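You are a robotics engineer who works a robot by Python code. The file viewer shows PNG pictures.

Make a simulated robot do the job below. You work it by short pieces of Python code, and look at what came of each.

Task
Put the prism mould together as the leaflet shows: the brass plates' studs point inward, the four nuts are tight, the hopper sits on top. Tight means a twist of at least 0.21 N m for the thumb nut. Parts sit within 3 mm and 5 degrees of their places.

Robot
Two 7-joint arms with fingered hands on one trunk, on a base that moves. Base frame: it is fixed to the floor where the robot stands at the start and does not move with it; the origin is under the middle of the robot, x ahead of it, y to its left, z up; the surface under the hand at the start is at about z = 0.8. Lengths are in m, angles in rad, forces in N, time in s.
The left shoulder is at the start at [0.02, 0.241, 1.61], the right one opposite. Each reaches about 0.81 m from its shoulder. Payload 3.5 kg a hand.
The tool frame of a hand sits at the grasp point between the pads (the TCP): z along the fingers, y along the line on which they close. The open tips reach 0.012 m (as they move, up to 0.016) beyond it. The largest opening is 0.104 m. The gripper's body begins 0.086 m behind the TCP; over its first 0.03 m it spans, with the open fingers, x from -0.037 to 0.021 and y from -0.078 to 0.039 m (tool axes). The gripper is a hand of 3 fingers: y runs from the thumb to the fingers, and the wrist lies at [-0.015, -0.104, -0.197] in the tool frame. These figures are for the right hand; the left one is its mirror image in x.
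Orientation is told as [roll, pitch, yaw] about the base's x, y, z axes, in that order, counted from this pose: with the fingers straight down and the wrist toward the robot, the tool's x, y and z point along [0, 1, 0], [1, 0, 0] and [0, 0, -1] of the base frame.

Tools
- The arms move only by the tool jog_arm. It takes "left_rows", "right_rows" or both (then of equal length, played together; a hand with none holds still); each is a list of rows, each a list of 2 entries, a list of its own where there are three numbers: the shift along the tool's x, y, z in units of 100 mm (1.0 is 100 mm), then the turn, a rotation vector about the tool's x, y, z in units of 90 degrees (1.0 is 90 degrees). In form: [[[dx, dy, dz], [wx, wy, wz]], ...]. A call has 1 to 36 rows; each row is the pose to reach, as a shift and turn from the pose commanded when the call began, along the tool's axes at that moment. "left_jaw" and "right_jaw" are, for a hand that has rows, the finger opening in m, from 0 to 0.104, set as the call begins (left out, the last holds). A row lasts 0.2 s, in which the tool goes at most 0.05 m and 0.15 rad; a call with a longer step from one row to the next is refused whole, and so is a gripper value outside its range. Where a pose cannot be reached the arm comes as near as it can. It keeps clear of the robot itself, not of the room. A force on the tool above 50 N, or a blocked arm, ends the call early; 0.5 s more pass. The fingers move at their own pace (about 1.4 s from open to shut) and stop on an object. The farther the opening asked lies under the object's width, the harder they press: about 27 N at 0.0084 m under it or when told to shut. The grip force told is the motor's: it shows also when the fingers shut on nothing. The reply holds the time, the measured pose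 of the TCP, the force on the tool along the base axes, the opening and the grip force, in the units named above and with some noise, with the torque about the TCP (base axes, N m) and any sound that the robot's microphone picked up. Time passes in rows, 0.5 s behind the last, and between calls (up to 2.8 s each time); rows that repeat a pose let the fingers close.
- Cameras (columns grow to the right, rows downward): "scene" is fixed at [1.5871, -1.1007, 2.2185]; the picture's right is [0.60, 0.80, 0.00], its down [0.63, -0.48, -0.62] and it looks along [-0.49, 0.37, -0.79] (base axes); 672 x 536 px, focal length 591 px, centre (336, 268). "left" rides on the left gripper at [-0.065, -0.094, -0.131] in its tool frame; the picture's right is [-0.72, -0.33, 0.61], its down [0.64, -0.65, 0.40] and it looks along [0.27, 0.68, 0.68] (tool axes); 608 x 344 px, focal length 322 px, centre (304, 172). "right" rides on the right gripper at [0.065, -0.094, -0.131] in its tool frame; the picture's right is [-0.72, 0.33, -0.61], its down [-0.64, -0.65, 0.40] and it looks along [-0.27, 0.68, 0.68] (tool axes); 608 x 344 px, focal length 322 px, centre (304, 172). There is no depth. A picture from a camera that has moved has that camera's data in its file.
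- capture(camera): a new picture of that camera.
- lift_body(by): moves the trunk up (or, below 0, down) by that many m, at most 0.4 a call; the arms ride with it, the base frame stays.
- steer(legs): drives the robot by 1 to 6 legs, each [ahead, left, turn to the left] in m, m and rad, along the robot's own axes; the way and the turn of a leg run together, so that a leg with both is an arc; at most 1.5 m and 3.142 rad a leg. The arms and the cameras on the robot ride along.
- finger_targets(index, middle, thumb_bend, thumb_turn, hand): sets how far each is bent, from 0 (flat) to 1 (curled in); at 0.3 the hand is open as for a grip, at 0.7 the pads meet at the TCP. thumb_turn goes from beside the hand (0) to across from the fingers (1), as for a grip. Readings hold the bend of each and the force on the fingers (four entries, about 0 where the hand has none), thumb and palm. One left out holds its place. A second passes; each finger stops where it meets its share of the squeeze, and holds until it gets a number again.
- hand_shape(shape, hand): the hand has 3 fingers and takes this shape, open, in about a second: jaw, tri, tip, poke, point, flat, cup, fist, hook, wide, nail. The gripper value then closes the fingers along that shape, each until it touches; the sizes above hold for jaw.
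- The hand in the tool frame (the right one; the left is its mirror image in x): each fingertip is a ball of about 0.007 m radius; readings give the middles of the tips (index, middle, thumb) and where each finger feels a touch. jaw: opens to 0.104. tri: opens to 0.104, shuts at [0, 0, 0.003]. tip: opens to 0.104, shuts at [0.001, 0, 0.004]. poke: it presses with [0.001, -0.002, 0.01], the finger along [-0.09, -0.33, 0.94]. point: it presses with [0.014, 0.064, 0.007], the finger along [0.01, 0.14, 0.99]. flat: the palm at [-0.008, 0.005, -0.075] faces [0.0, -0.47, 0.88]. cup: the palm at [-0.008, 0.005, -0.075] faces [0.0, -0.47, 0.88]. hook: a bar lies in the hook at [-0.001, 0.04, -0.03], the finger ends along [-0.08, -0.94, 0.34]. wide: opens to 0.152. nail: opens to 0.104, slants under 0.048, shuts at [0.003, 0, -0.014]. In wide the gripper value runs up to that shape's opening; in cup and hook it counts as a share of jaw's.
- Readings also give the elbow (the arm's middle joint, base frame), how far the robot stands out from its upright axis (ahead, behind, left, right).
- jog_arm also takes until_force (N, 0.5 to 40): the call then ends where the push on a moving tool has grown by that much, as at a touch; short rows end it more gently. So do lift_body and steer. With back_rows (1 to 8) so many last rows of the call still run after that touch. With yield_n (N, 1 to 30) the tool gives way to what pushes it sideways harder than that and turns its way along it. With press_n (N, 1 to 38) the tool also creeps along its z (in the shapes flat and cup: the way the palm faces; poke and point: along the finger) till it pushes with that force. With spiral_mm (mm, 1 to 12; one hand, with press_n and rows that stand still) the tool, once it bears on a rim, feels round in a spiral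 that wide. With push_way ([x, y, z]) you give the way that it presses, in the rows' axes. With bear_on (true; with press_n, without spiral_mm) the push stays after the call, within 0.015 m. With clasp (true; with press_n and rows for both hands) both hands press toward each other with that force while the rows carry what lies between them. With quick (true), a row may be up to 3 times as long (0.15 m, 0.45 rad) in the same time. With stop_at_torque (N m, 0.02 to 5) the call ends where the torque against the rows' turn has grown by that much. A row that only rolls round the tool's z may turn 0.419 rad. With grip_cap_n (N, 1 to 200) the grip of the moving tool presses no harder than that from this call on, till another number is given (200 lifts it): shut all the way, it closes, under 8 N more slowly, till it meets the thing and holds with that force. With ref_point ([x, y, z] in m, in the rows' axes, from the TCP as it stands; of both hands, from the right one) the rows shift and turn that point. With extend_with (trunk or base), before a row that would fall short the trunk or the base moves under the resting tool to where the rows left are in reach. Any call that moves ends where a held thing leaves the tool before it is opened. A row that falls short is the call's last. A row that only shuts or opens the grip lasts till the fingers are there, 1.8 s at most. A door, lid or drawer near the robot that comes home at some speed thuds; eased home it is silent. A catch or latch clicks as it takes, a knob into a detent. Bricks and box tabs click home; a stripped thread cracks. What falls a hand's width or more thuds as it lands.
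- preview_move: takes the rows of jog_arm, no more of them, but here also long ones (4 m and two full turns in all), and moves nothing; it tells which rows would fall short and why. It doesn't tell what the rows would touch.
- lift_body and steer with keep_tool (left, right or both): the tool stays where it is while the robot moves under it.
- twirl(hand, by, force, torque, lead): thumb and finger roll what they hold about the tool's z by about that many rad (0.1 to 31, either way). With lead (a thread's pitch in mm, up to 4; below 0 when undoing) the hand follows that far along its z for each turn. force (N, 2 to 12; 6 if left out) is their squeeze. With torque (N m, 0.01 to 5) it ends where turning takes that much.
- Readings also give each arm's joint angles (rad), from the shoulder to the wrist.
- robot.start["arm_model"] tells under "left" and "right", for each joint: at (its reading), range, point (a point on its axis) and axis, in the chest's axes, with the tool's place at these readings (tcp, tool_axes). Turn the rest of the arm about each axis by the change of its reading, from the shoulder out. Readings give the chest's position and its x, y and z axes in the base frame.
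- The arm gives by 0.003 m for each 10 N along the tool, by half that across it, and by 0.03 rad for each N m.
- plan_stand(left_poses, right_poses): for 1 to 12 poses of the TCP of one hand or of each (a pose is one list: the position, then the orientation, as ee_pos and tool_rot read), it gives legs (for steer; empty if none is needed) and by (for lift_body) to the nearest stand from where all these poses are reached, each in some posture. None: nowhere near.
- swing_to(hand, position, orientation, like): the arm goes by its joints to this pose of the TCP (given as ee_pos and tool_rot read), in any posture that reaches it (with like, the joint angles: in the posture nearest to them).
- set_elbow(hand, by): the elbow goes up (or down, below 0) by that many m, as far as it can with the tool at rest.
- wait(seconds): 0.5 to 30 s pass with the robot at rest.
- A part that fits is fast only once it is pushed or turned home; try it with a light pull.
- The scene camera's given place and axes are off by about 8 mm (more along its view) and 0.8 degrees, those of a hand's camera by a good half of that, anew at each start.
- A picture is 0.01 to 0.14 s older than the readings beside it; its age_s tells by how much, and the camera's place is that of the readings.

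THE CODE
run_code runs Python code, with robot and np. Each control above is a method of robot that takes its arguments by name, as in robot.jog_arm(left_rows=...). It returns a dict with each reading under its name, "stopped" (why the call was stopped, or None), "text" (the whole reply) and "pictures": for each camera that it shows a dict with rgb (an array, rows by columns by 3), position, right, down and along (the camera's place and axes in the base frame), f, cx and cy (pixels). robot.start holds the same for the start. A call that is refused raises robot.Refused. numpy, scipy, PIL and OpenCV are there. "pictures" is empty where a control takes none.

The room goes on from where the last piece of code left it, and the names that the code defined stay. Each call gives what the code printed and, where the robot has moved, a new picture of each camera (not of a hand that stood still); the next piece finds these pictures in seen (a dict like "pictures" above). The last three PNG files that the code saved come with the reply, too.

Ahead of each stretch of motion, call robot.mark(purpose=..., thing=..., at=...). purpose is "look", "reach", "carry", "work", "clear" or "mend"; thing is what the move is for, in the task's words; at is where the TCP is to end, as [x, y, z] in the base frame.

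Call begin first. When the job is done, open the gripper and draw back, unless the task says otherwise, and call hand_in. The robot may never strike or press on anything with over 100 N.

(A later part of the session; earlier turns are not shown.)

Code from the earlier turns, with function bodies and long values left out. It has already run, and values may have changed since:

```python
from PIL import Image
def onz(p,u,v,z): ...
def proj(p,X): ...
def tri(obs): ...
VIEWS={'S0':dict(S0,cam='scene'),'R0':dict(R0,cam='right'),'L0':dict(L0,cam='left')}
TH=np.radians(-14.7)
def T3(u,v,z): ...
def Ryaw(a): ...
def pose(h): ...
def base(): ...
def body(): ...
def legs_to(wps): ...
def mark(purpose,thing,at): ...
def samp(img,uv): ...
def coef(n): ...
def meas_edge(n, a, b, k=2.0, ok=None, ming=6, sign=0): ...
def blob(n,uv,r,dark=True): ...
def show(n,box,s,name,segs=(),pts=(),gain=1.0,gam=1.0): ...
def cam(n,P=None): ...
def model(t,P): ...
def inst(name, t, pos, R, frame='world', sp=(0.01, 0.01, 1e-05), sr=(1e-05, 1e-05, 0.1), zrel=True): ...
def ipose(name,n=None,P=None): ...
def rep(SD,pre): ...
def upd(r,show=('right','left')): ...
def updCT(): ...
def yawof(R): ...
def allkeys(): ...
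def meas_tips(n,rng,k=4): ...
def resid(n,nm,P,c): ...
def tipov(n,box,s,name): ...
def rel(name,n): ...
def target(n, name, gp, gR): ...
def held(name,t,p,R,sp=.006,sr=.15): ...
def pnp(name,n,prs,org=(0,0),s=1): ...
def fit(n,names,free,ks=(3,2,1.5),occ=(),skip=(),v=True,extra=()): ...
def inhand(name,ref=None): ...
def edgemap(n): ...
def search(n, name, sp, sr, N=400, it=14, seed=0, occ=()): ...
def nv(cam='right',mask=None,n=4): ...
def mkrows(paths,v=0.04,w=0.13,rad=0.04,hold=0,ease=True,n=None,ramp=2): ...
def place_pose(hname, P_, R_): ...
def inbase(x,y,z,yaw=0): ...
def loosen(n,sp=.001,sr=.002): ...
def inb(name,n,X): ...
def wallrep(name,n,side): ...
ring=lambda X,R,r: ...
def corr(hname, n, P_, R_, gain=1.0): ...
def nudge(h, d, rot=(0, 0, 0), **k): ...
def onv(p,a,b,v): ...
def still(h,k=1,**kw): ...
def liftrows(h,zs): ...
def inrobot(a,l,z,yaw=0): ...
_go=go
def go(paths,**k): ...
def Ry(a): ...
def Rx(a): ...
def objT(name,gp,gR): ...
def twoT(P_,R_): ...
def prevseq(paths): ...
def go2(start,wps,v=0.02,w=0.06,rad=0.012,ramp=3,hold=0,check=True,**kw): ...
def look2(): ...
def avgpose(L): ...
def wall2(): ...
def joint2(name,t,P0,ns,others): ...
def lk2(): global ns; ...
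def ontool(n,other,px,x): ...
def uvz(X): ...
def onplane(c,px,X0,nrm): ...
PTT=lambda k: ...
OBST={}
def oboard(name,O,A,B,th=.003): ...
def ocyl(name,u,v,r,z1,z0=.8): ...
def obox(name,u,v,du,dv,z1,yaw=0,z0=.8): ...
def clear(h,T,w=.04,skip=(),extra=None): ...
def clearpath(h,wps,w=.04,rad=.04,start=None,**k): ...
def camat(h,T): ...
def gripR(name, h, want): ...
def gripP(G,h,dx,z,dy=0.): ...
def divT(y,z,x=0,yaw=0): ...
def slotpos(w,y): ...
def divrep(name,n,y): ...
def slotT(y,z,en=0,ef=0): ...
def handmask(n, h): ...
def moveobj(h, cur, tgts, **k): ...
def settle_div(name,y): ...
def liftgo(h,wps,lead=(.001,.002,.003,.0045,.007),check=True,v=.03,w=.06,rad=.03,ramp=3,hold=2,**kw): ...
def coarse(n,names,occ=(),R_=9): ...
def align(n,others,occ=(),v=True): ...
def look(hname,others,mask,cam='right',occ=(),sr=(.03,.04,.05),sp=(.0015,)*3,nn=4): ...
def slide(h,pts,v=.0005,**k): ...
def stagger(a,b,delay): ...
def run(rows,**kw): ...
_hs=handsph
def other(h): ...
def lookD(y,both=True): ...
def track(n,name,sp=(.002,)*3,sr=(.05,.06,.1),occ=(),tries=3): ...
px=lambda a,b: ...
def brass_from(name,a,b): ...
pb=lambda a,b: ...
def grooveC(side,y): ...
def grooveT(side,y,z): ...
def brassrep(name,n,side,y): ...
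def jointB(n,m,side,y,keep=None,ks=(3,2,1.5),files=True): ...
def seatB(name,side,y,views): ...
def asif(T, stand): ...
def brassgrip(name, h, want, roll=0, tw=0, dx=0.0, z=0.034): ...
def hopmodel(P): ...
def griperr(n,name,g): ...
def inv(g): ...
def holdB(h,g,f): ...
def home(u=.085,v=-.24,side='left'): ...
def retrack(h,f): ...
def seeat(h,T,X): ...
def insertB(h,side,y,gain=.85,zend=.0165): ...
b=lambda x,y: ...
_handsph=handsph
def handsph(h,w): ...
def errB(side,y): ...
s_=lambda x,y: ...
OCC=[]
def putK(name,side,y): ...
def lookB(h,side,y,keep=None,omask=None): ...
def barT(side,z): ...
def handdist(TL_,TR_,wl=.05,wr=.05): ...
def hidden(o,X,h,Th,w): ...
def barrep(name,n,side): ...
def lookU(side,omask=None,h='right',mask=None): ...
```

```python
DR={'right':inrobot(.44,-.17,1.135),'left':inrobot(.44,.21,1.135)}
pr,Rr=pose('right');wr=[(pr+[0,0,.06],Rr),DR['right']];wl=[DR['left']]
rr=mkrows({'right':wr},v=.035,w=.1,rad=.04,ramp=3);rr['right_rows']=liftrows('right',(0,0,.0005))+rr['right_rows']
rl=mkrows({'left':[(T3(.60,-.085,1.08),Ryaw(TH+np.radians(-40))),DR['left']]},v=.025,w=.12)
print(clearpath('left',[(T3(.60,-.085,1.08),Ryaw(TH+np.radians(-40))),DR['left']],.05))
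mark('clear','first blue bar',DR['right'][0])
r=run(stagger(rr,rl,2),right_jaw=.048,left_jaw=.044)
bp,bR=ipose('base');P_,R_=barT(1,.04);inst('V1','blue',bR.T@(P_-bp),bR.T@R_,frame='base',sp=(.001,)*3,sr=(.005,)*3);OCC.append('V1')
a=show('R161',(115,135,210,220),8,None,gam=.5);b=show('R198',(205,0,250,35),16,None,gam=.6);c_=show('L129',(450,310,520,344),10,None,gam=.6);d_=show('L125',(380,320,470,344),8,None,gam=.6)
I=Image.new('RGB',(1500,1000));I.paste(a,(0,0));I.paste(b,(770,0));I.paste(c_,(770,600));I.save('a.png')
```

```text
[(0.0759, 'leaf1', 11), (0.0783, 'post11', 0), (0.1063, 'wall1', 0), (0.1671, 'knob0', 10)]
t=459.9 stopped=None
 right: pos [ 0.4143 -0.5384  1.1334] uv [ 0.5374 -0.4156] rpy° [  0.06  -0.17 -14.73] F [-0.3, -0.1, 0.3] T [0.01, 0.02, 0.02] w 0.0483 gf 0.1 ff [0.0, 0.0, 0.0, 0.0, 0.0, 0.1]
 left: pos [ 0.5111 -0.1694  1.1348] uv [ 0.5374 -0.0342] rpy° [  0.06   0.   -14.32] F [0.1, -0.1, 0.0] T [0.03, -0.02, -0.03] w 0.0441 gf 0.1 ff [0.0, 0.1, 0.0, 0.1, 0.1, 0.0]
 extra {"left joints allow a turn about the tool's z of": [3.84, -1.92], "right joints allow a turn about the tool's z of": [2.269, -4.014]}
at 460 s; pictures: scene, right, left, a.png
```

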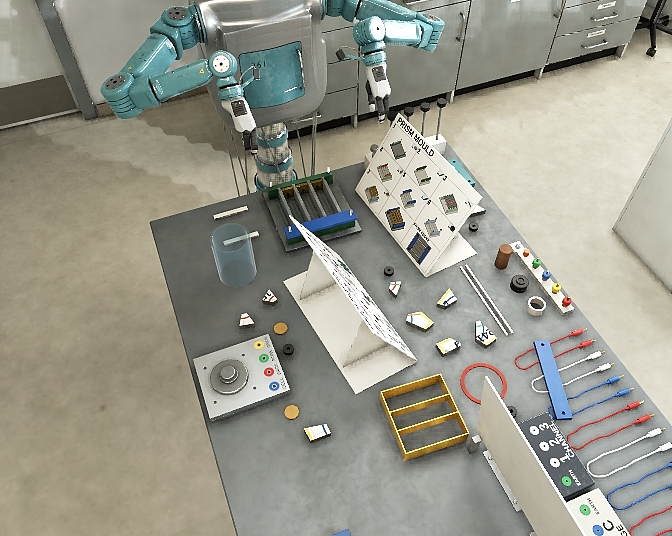

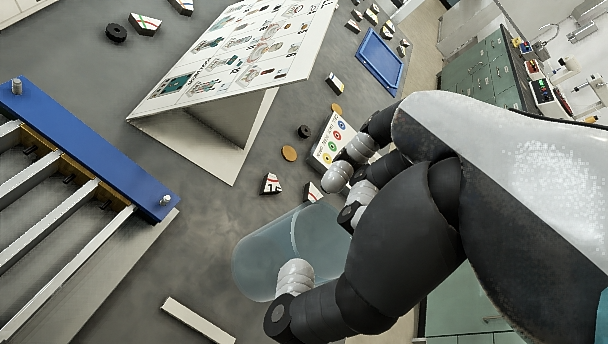

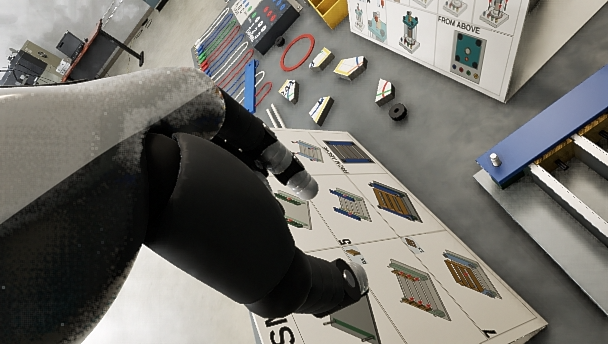

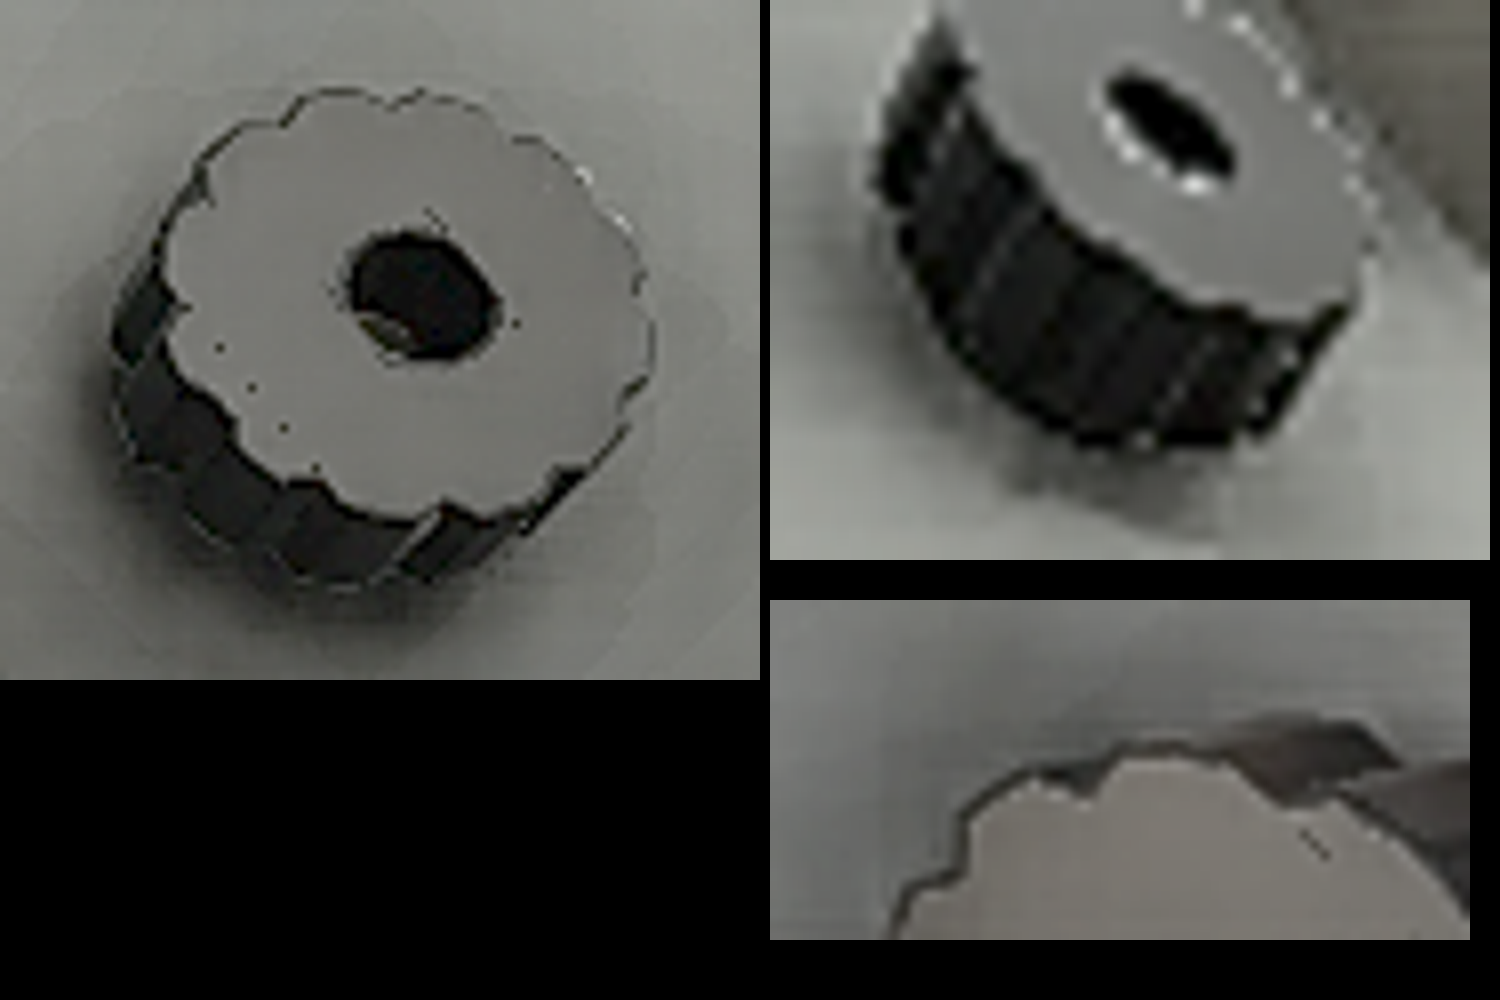

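```python
import inspect
for k,(c,R,hs,r) in OBST.items(): print(k,np.round(uvz(c),3),np.round(hs,3),r)
```

```text
leaf1 [0.692 0.025 0.935] [0.212 0.149 0.003] 0
leaf2 [ 0.951 -0.279  0.934] [0.211 0.154 0.003] 0
knob0 [0.416 0.081 1.006] [0.    0.    0.011] 0.018
rod0 [0.416 0.081 0.9  ] [0.  0.  0.1] 0.004
knob1 [0.416 0.141 1.006] [0.    0.    0.011] 0.018
rod1 [0.416 0.141 0.9  ] [0.  0.  0.1] 0.004
knob2 [0.416 0.201 1.006] [0.    0.    0.011] 0.018
rod2 [0.416 0.201 0.9  ] [0.  0.  0.1] 0.004
knob3 [0.416 0.261 1.006] [0.    0.    0.011] 0.018
rod3 [0.416 0.261 0.9  ] [0.  0.  0.1] 0.004
silver [0.421 0.024 0.894] [0.    0.    0.008] 0.0135
block [0.421 0.155 0.83 ] [0.022 0.156 0.03 ] 0
beaker [ 0.677 -0.539  0.878] [0.    0.    0.077] 0.054
post-1-1 [ 0.428 -0.346  0.842] [0.    0.    0.042] 0.004
post-11 [ 0.433 -0.148  0.842] [0.    0.    0.042] 0.004
wall-1 [ 0.43  -0.247  0.827] [0.01  0.111 0.027] 0
post1-1 [ 0.635 -0.351  0.842] [0.    0.    0.042] 0.004
post11 [ 0.641 -0.153  0.842] [0.    0.    0.042] 0.004
wall1 [ 0.638 -0.252  0.827] [0.01  0.111 0.027] 0
board3 [ 1.557 -0.168  1.015] [0.155 0.15  0.003] 0
boardpost [ 1.42  -0.16   0.832] [0.007 0.007 0.032] 0
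darkbox [ 1.546 -0.043  0.818] [0.13  0.084 0.018] 0
brown [0.949 0.209 0.838] [0.    0.    0.038] 0.02
puck [1.04  0.215 0.812] [0.    0.    0.012] 0.026
ring [1.126 0.215 0.815] [0.    0.    0.015] 0.026
termbar [1.04  0.286 0.825] [0.14  0.02  0.025] 0
rods [1.045 0.099 0.803] [0.13  0.012 0.003] 0
gus1 [0.811 0.059 0.86 ] [0.08  0.06  0.003] 0
hopper [ 1.305 -0.237  0.822] [0.082 0.084 0.022] 0
silverstem [0.421 0.024 0.845] [0.    0.    0.045] 0.006
device [ 1.026 -0.625  0.814] [0.09  0.105 0.014] 0
devknob [ 1.022 -0.655  0.828] [0.    0.    0.028] 0.05
gus2 [ 1.085 -0.294  0.871] [0.069 0.07  0.003] 0
at 460 s; pictures: none, as the robot has not moved
```

```python
r=robot.capture(camera='scene')
im=r['pictures']['scene']['rgb']
Image.fromarray(im).resize((1344,1072),Image.BICUBIC).save('sc.png')
body()
```

```text
base uv [ 0.0983 -0.2478] hd -14.55 chest [ 0.1218 -0.2457] 1.2922 [[0.9665, -0.2475, -0.0683], [0.248, 0.9687, 0.0], [0.0662, -0.0169, 0.9977]] out [0.508, 0.24, 0.536, 0.517] trunk [-0.386, 0.368]
  right q [1.456, 0.845, -1.213, 2.274, 0.974, -1.677, 1.307] elbow [ 0.3624 -0.6899] 1.2605
  left q [1.229, 0.906, -0.935, 2.278, 0.948, -1.723, 1.117] elbow [0.3332 0.2179] 1.224
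at 460 s; pictures: sc.png
```

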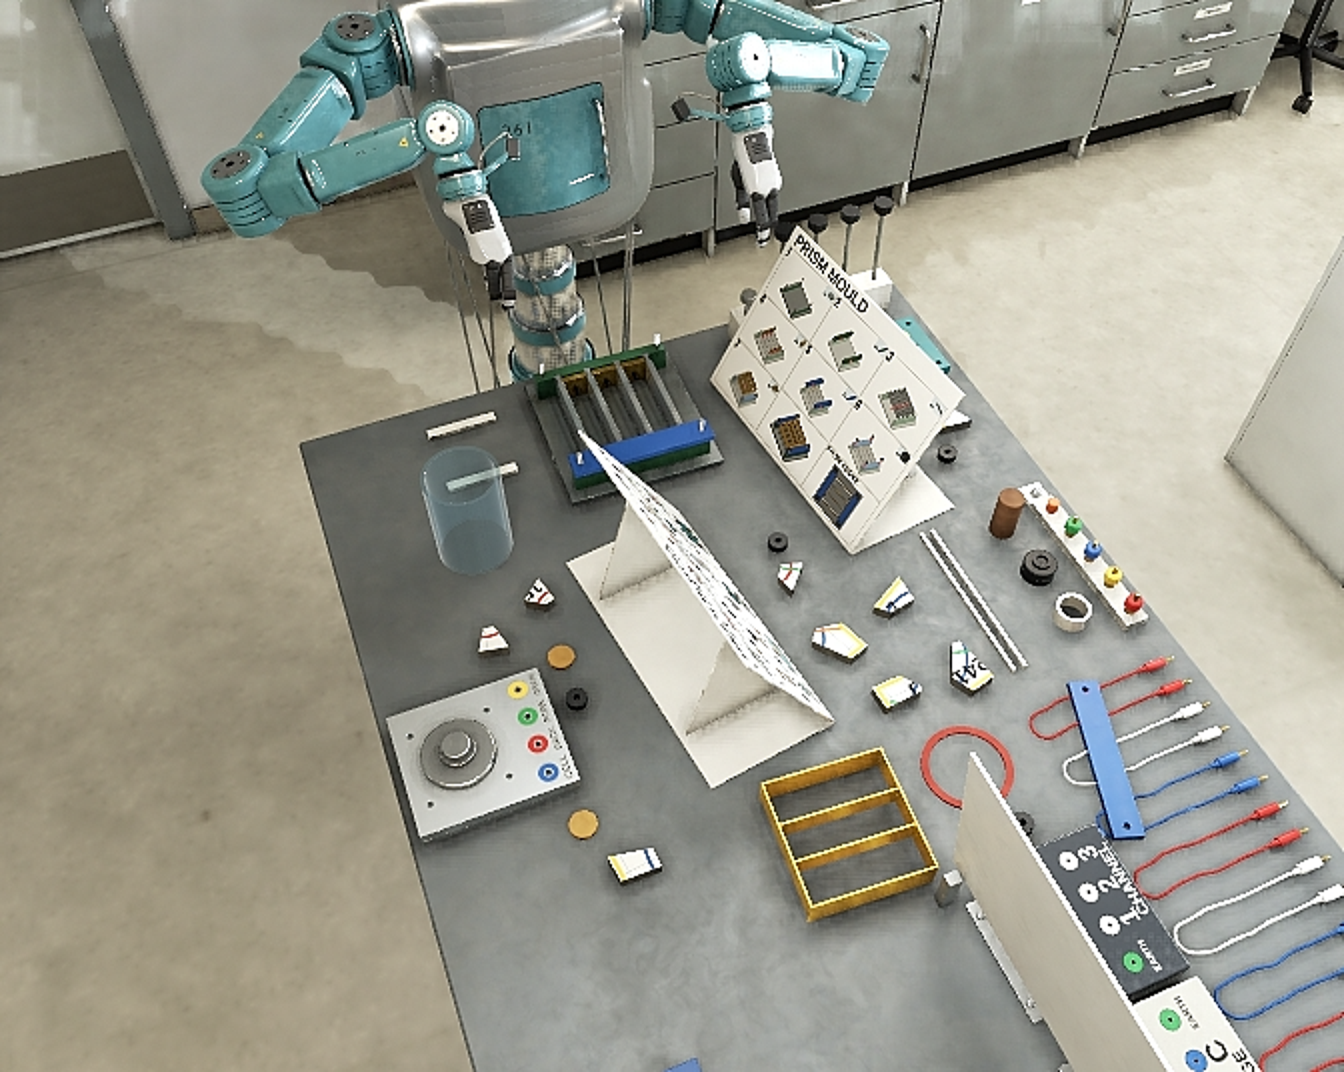

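```python
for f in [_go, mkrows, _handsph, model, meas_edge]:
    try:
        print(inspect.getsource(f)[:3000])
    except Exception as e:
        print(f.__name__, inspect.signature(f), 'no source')
ims=[]
for n in ['R159','R161','R163']:
    c=cam(n);uv=proj(c,T3(.993,-.483,.81));print(n,uv,np.linalg.norm(c['position']-T3(.993,-.483,.81)))
    ims.append(show(n,(uv[0]-40,uv[1]-35,uv[0]+40,uv[1]+35),6,None,gam=.55))
n='R198';c=cam(n);uv=proj(c,T3(.849,-.119,.81));print(n,uv);ims.append(show(n,(uv[0]-40,uv[1]-35,uv[0]+40,uv[1]+35),6,None,gam=.55))
W=Image.new('RGB',(960,840))
for i,I in enumerate(ims):W.paste(I,((i%2)*480,(i//2)*420))
W.save('nuts.png')
```

```text
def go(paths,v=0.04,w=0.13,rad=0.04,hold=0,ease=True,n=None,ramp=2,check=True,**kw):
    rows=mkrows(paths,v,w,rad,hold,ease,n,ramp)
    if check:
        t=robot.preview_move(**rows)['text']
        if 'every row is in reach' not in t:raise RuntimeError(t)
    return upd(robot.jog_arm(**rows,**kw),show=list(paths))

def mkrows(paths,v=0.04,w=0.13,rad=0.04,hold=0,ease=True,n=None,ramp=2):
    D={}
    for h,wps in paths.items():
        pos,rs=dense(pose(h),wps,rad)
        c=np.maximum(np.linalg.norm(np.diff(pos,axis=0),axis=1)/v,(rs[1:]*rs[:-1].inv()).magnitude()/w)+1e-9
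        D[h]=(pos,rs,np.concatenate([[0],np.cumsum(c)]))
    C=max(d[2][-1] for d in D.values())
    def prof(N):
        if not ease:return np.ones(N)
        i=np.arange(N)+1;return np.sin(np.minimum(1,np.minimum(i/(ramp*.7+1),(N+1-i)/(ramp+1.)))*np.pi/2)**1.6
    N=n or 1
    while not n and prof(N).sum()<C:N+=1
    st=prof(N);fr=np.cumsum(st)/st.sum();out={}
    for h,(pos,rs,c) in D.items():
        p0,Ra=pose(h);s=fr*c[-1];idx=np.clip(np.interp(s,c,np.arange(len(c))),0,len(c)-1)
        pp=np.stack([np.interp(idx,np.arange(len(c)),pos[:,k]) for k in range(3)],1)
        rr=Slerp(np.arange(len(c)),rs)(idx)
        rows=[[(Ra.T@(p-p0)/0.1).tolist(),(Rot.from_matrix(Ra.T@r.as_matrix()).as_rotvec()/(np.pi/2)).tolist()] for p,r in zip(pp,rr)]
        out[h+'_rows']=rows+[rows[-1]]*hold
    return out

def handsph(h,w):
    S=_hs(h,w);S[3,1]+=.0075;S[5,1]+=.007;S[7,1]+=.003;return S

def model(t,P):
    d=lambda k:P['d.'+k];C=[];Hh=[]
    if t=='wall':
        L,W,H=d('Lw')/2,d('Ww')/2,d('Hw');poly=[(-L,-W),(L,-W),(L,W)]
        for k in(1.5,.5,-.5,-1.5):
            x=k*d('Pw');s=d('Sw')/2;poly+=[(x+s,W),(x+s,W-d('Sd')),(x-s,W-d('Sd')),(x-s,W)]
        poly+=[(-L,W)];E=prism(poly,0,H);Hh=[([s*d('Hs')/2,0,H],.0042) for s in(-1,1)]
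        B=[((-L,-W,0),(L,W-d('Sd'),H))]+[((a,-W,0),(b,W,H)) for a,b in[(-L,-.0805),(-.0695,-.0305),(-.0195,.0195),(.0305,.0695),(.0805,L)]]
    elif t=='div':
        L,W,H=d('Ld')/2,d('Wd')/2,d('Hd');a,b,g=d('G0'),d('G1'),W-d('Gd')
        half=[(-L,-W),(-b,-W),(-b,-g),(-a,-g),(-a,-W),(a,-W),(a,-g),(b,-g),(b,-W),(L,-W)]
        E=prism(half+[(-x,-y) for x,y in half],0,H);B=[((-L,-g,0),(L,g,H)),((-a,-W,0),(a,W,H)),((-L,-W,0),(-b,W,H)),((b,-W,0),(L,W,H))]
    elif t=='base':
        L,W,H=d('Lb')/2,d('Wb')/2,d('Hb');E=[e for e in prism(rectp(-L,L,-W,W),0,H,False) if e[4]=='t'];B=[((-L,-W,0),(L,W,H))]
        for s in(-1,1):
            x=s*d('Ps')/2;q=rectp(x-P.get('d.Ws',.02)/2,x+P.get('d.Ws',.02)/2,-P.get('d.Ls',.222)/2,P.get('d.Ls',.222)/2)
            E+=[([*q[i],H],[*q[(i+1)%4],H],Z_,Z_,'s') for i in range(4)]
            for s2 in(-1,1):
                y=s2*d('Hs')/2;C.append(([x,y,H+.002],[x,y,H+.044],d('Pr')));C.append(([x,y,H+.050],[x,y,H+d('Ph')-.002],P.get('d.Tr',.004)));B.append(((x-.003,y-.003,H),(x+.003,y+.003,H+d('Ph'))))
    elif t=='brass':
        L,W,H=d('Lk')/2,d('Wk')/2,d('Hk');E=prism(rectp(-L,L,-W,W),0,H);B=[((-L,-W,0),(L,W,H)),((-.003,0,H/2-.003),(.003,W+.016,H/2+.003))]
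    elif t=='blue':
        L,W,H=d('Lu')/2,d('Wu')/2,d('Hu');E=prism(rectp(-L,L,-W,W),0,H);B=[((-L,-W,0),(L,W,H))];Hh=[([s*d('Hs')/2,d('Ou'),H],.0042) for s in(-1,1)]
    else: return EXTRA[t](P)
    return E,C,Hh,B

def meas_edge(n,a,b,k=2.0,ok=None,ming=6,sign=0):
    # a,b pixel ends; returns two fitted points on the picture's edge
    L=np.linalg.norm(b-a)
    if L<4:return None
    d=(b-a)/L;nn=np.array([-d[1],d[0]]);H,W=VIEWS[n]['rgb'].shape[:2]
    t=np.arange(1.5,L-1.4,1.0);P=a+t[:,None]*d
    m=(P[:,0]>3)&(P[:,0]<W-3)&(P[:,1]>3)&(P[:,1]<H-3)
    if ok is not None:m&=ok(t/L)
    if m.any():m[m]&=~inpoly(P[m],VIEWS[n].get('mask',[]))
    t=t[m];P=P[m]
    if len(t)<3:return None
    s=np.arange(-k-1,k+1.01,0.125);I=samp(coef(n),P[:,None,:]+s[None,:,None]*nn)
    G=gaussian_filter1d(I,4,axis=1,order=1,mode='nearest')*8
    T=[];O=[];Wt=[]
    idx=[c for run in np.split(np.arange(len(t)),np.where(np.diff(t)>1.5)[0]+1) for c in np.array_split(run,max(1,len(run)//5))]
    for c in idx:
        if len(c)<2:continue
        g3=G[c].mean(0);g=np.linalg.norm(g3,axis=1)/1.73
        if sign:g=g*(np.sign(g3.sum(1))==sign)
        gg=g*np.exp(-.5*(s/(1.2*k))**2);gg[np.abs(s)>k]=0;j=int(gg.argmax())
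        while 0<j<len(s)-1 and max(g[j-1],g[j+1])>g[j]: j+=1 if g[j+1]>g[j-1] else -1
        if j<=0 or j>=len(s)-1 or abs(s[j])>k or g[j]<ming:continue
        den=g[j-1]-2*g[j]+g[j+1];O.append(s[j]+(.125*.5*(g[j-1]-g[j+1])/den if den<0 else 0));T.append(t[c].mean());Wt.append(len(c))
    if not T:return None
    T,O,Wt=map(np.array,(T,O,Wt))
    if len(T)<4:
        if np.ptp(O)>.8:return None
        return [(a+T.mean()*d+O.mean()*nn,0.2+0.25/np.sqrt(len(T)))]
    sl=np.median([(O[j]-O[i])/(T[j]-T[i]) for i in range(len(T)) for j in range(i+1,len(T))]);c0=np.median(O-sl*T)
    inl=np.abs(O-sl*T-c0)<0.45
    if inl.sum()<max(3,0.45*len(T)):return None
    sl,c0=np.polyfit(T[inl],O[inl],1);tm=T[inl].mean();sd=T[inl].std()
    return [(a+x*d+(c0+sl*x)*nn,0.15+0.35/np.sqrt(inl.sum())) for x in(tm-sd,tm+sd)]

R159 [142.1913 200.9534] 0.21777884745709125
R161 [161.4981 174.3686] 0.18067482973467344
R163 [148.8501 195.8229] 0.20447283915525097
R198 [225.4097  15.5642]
at 460 s; pictures: nuts.png
```

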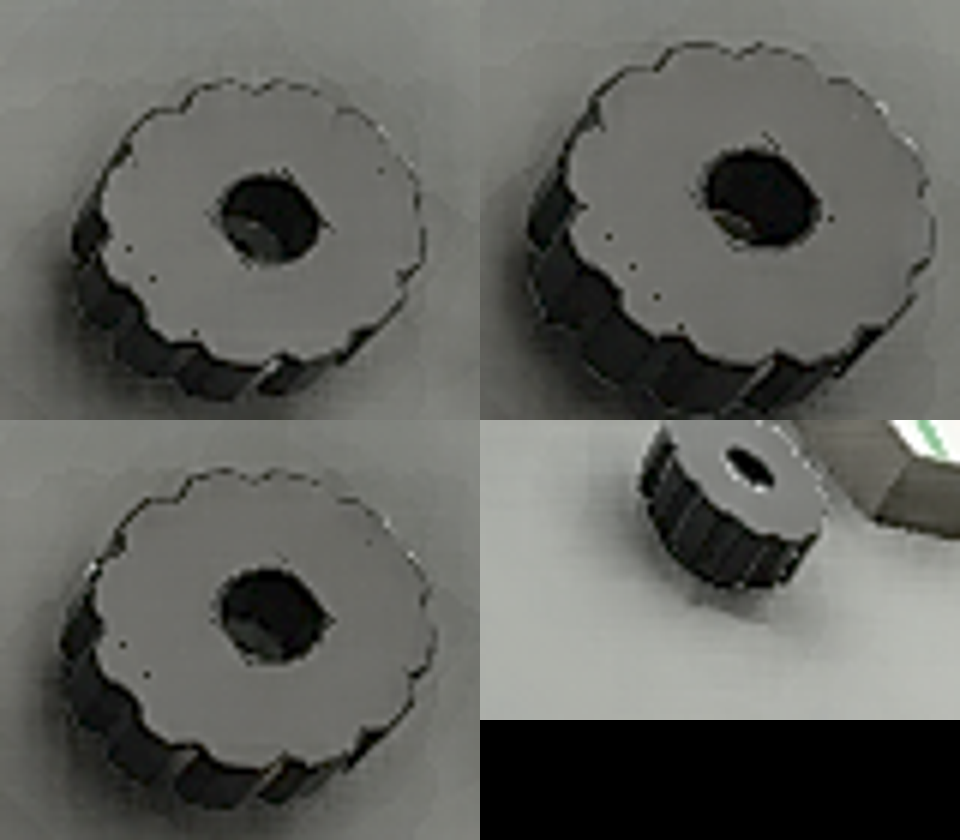

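```python
import cv2
def rectv(n,C,R_=np.eye(3),half=.022,s=10000,gam=.55):
    c=cam(n);g=np.arange(-half,half,1/s);X=C+g[None,:,None]*R_[:,0]-g[:,None,None]*R_[:,1]
    uv=proj(c,X.reshape(-1,3)).reshape(len(g),len(g),2).astype(np.float32)-.5
    a=cv2.remap(VIEWS[n]['rgb'],uv[...,0],uv[...,1],cv2.INTER_CUBIC)
    return ((a/255.)**gam*255).astype(np.uint8)
obs=[]
for n,(x,y) in {'R159':(270,218),'R161':(762-480,198),'R163':(274,615-420)}.items():
    c=cam(n);uv=proj(c,T3(.993,-.483,.81));obs.append((c,int(uv[0]-40)+x/6,int(uv[1]-35)+y/6))
print([o[1:] for o in obs]);X,e=tri(obs);print(uvz(X),e)
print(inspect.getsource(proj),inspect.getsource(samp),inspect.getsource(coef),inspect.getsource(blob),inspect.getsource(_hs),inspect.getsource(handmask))
W=np.hstack([rectv(n,onz(o[0],o[1],o[2],.817)) for n,o in zip(['R159','R161','R163'],obs)]);Image.fromarray(W).save('rect.png')
for n in VIEWS:
    if n[0] in'RL':
        try:
            c=cam(n)
        except Exception as e: continue
        for nm,p in {'N1':(.849,-.119),'N2':(.793,.204),'N3':(.993,-.483),'N4':(1.375,-.026)}.items():
            X=T3(*p,.81);d=X-c['position'];z=d@c['along']
            if z>.05 and np.linalg.norm(d)<.42:
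                uv=proj(c,X)
                if 10<uv[0]<598 and 10<uv[1]<334:print(n,nm,uv.round(),round(np.linalg.norm(d),3),'elev',round(np.degrees(np.arcsin(-d[2]/np.linalg.norm(d)))),end=' ; ')
```

```text
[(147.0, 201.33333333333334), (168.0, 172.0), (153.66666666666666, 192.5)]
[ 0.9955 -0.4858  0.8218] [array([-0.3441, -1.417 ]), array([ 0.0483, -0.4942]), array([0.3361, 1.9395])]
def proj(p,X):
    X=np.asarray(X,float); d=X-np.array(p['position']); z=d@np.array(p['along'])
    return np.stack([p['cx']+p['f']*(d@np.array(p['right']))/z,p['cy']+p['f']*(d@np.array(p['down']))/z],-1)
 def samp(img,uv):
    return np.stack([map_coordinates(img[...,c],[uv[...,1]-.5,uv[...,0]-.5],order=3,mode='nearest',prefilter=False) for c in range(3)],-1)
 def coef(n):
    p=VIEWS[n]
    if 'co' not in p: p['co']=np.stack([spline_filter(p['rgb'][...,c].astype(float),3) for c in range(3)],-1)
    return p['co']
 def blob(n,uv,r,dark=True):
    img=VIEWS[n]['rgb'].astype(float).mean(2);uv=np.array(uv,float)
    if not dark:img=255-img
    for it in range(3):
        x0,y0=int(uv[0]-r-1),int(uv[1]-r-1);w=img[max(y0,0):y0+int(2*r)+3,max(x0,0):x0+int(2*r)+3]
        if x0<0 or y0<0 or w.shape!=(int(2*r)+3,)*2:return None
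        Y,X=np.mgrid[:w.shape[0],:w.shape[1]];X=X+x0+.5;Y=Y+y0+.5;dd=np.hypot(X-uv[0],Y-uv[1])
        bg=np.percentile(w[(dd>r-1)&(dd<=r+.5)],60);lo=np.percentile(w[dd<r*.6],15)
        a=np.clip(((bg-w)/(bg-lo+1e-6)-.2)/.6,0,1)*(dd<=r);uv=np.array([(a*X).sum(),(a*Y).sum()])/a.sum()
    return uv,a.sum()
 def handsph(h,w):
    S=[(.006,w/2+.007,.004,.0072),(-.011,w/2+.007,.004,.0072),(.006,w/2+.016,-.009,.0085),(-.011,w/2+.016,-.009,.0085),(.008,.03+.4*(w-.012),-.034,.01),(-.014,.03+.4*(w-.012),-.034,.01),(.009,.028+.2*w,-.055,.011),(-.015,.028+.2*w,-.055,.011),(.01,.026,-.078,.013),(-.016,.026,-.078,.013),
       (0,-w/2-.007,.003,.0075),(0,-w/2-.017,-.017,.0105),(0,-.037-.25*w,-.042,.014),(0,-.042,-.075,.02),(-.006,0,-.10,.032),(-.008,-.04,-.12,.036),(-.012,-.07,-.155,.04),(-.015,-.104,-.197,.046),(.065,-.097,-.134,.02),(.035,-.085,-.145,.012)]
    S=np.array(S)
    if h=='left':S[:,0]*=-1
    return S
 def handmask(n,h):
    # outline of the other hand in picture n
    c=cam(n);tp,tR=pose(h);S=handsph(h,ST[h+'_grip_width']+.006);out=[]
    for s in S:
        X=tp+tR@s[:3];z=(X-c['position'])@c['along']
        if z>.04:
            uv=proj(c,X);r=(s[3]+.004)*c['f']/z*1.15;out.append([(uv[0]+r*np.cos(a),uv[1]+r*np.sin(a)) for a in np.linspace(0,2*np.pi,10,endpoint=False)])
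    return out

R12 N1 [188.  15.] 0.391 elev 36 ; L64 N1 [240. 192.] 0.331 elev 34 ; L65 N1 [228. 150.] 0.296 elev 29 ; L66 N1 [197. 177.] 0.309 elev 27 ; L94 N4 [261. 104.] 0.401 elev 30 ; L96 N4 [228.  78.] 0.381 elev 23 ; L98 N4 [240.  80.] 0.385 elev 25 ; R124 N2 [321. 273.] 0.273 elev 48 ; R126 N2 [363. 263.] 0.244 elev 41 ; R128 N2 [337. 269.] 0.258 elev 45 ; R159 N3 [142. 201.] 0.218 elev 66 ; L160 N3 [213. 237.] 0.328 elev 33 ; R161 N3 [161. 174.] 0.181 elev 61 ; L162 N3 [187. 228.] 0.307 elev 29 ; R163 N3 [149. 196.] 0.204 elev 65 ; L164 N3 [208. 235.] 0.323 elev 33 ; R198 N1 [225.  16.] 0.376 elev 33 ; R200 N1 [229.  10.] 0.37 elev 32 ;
at 460 s; pictures: rect.png
```

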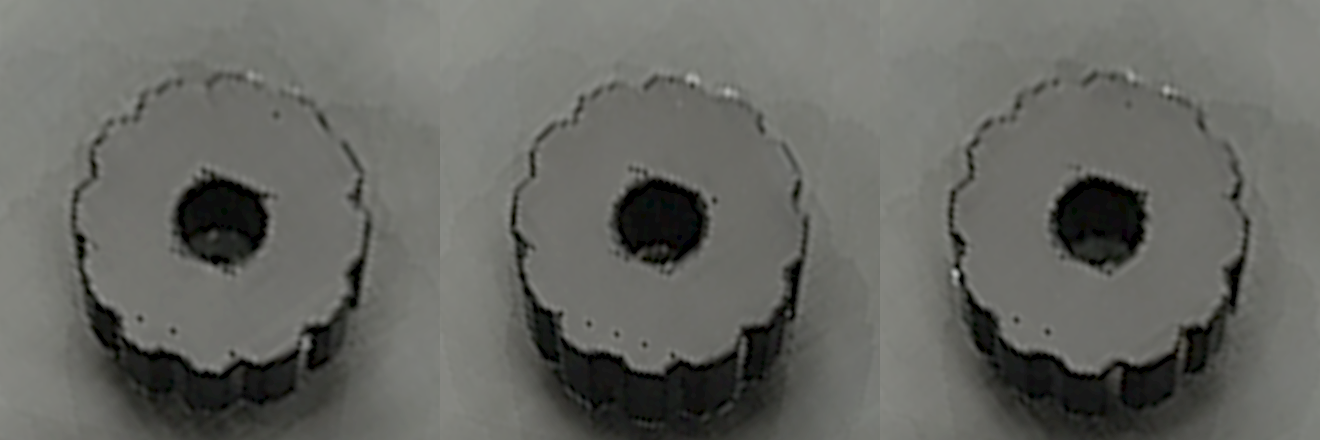

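```python
NP={'N1':(.849,-.119),'N2':(.793,.204),'N3':(.995,-.485),'N4':(1.375,-.026)}
W=Image.new('RGB',(1440,1260))
for i,(n,nm) in enumerate([('L64','N1'),('L65','N1'),('L66','N1'),('L94','N4'),('L96','N4'),('R124','N2'),('R126','N2'),('L160','N3'),('L162','N3')]):
    c=cam(n);X=T3(*NP[nm],.808);d=X-c['position'];d/=np.linalg.norm(d);s=np.cross(d,[0,0,1.]);s/=np.linalg.norm(s);up=np.cross(s,d)
    a=rectv(n,X,np.stack([s,up,-d],1),half=.03,s=7000,gam=.55)
    W.paste(Image.fromarray(a),((i%3)*480,(i//3)*420))
W.save('nuts.png')
```

```text
at 460 s; pictures: nuts.png
```

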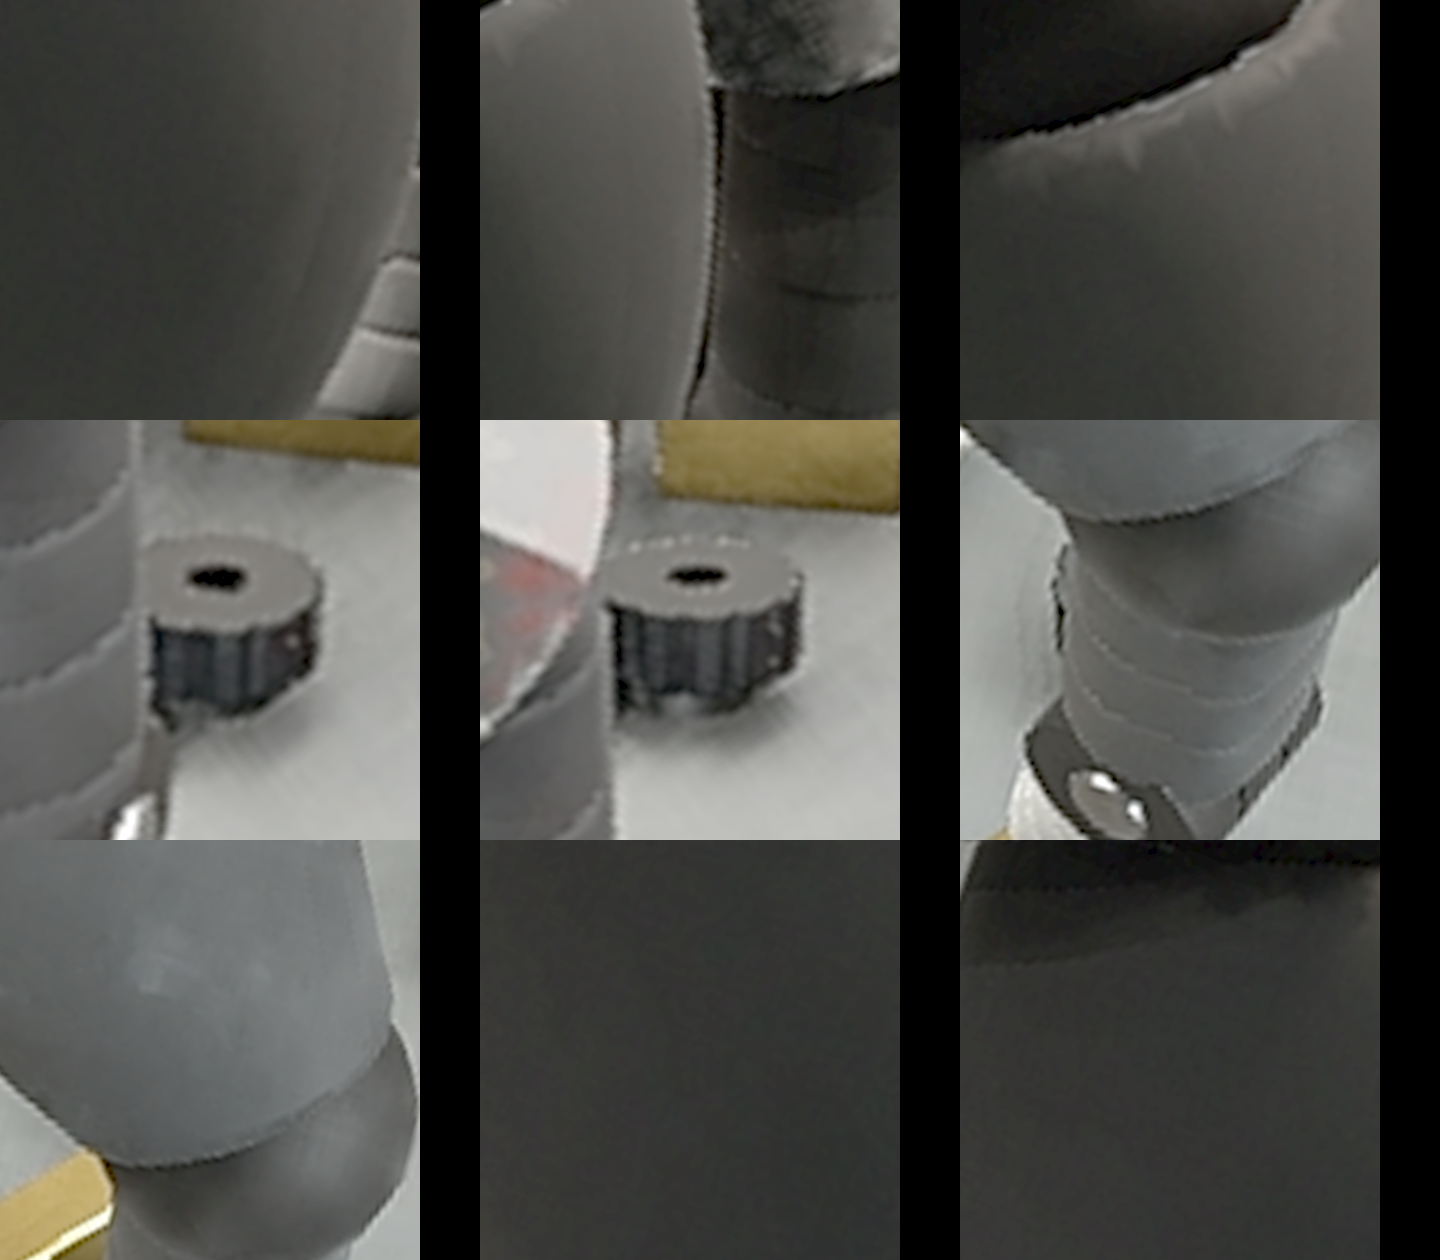

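```python
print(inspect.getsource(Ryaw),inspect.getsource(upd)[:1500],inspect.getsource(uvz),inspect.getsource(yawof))
GU=gripR('U2','right',-109);gU=(gripP(GU,'right',0.0006,-.0068),GU)
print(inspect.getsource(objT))
TU=objT('U2',gU);print(uvz(TU[0]),np.degrees(yawof(TU[1])-TH) if abs(yawof(TU[1]))<4 else yawof(TU[1]))
def Ty(u,v,z,deg):return T3(u,v,z),Ryaw(TH+np.radians(deg))
for stand in [(1.33,.58,-90),(1.36,.58,-95),(1.40,.585,-100),(1.33,.59,-100)]:
    print('==',stand)
    for yaw in(-100,-115):
        prevseq({'left':[asif(Ty(1.375,-.026,z,yaw),stand) for z in(.95,.8155)]})
    prevseq({'right':[asif((TU[0]+[0,0,z],TU[1]),stand) for z in(.12,0)]})
```

```text
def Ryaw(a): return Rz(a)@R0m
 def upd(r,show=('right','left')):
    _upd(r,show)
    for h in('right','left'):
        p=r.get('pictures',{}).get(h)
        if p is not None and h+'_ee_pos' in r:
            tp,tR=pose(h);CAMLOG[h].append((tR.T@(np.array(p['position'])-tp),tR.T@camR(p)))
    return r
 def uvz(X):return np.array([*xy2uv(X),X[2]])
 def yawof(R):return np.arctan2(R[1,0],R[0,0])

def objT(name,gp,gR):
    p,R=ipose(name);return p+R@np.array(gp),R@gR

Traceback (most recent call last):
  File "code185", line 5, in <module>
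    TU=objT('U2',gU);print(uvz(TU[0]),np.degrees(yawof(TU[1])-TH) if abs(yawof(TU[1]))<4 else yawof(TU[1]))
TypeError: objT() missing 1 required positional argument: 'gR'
at 460 s; pictures: none, as the robot has not moved
```

```python
TU=objT('U2',*gU);print(uvz(TU[0]),np.degrees(np.arctan2(TU[1][1,1],TU[1][0,1])-TH))
def Ty(u,v,z,deg):return T3(u,v,z),Ryaw(TH+np.radians(deg))
for stand in [(1.33,.58,-90),(1.36,.58,-95),(1.40,.585,-100),(1.33,.59,-100)]:
    print('==',stand)
    for yaw in(-100,-115):
        prevseq({'left':[asif(Ty(1.375,-.026,z,yaw),stand) for z in(.95,.8155)]})
    prevseq({'right':[asif((TU[0]+[0,0,z],TU[1]),stand) for z in(.12,0)]})
```

```text
[1.3306 0.1296 0.7933] -108.99378484942706
== (1.33, 0.58, -90)
every row is in reach
left fingertips at the last pose, as now bent (base frame): [[0.655, -0.387, 0.812], [0.629, -0.365, 0.863], [0.601, -0.362, 0.813]]
every row is in reach
left fingertips at the last pose, as now bent (base frame): [[0.651, -0.393, 0.812], [0.631, -0.365, 0.863], [0.606, -0.355, 0.813]]
every row is in reach
right fingertips at the last pose, as now bent (base frame): [[0.494, -0.393, 0.807], [0.459, -0.382, 0.84], [0.442, -0.359, 0.807]]
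== (1.36, 0.58, -95)
every row is in reach
left fingertips at the last pose, as now bent (base frame): [[0.658, -0.361, 0.812], [0.63, -0.342, 0.863], [0.603, -0.341, 0.813]]
every row is in reach
left fingertips at the last pose, as now bent (base frame): [[0.655, -0.368, 0.812], [0.633, -0.342, 0.863], [0.606, -0.335, 0.813]]
every row is in reach
right fingertips at the last pose, as now bent (base frame): [[0.499, -0.382, 0.807], [0.463, -0.374, 0.84], [0.444, -0.352, 0.807]]
== (1.4, 0.585, -100)
every row is in reach
left fingertips at the last pose, as now bent (base frame): [[0.666, -0.347, 0.812], [0.636, -0.33, 0.863], [0.609, -0.332, 0.813]]
every row is in reach
left fingertips at the last pose, as now bent (base frame): [[0.663, -0.354, 0.812], [0.639, -0.329, 0.863], [0.612, -0.324, 0.813]]
every row is in reach
right fingertips at the last pose, as now bent (base frame): [[0.509, -0.381, 0.807], [0.473, -0.376, 0.84], [0.452, -0.356, 0.807]]
== (1.33, 0.59, -100)
every row is in reach
left fingertips at the last pose, as now bent (base frame): [[0.677, -0.277, 0.812], [0.647, -0.26, 0.863], [0.62, -0.262, 0.813]]
every row is in reach
left fingertips at the last pose, as now bent (base frame): [[0.674, -0.284, 0.812], [0.65, -0.26, 0.863], [0.623, -0.255, 0.813]]
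every row is in reach
right fingertips at the last pose, as now bent (base frame): [[0.519, -0.311, 0.807], [0.483, -0.307, 0.84], [0.462, -0.287, 0.807]]
at 460 s; pictures: scene
```

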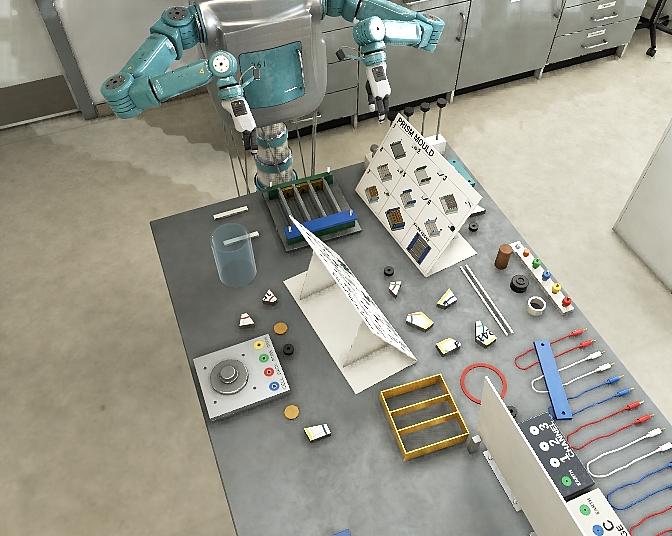

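```python
c=cam('S0')
for uv in[(614,229),(672,267),(672,100)]:print(uvz(onz(c,*uv,0)).round(2))
TN=Ty(1.375,-.026,.8155,-112);print(clear('left',TN,.044),clear('right',TU,.048))
print(seeat('left',(TN[0]+[0,0,.03],TN[1]),T3(1.375,-.026,.818)))
```

```text
[0.47 1.35 0.  ]
[0.78 1.45 0.  ]
[-0.26  2.35  0.  ]
[(0.0159, 'darkbox', 11), (0.0771, 'board3', 7), (0.0844, 'hopper', 4)] [(0.0918, 'darkbox', 6), (0.1264, 'rods', 5), (0.1579, 'termbar', 15)]
[338. 247. 189.]
at 460 s; pictures: none, as the robot has not moved
```

```python
mark('reach','thumb nut',T3(1.375,-.026,.8155))
r=upd(robot.steer(legs=legs_to([(0.05,0.33,0),(0.373,0.66,-90),(1.38,0.59,-100)])));print(r['stopped'],r['text'][:300]);body()
```

```text
t=471.9 stopped=None
 right: pos [ 1.1432 -0.0993  1.1336] uv [1.131 0.194] rpy° [   0.11   -0.29 -115.11] F [0.4, -0.7, 0.4] T [-0.01, 0.03, -0.01] w 0.0483 gf 0.0 ff [0.1, 0.0, 0.0, 0.0, 0.0, 0.0]
 left: pos [ 1.4868 -0.2601  1.1348] uv [1.5041 0.1257] rpy° [   0.11   -0.06 -114.76] F [0.7, -0.1, 0.4] T [-0.01, -0.02, -0.03] w 0.0441 gf 0.1 ff [0.1, 0.0, 0.1, 0.0, 0.1, 0.0]
 extra {'cut short': 'leg 2'}
None time_s: 471.9
left_ee_pos: [1.4868, -0.2601, 1.1348]
left_tool_rot: [0.002, -0.001, -2.003]
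left_wrist_force: [0.7, -0.1, 0.4]
left_torque: [-0.01, -0.02, -0.03]
left_grip_width: 0.0441
left_finger_force: 0.1
left_shape: tip
left_bend: [0.53, 0.93, 0.54, 1.0]
left_finger forces: [0.1, 0.0, 0.1, 0.0,
base uv [1.3773 0.5981] hd -114.71 chest [1.37   0.5727] 1.2943 [[-0.4154, -0.9071, -0.0684], [0.9092, -0.4164, 0.0007], [-0.0291, -0.0619, 0.9977]] out [0.508, 0.24, 0.535, 0.518] trunk [-0.387, 0.367]
  right q [1.456, 0.843, -1.213, 2.274, 0.976, -1.677, 1.307] elbow [0.8881 0.4122] 1.2628
  left q [1.229, 0.908, -0.935, 2.278, 0.948, -1.723, 1.115] elbow [1.7934 0.2808] 1.2269
at 472 s; pictures: scene, right, left
```

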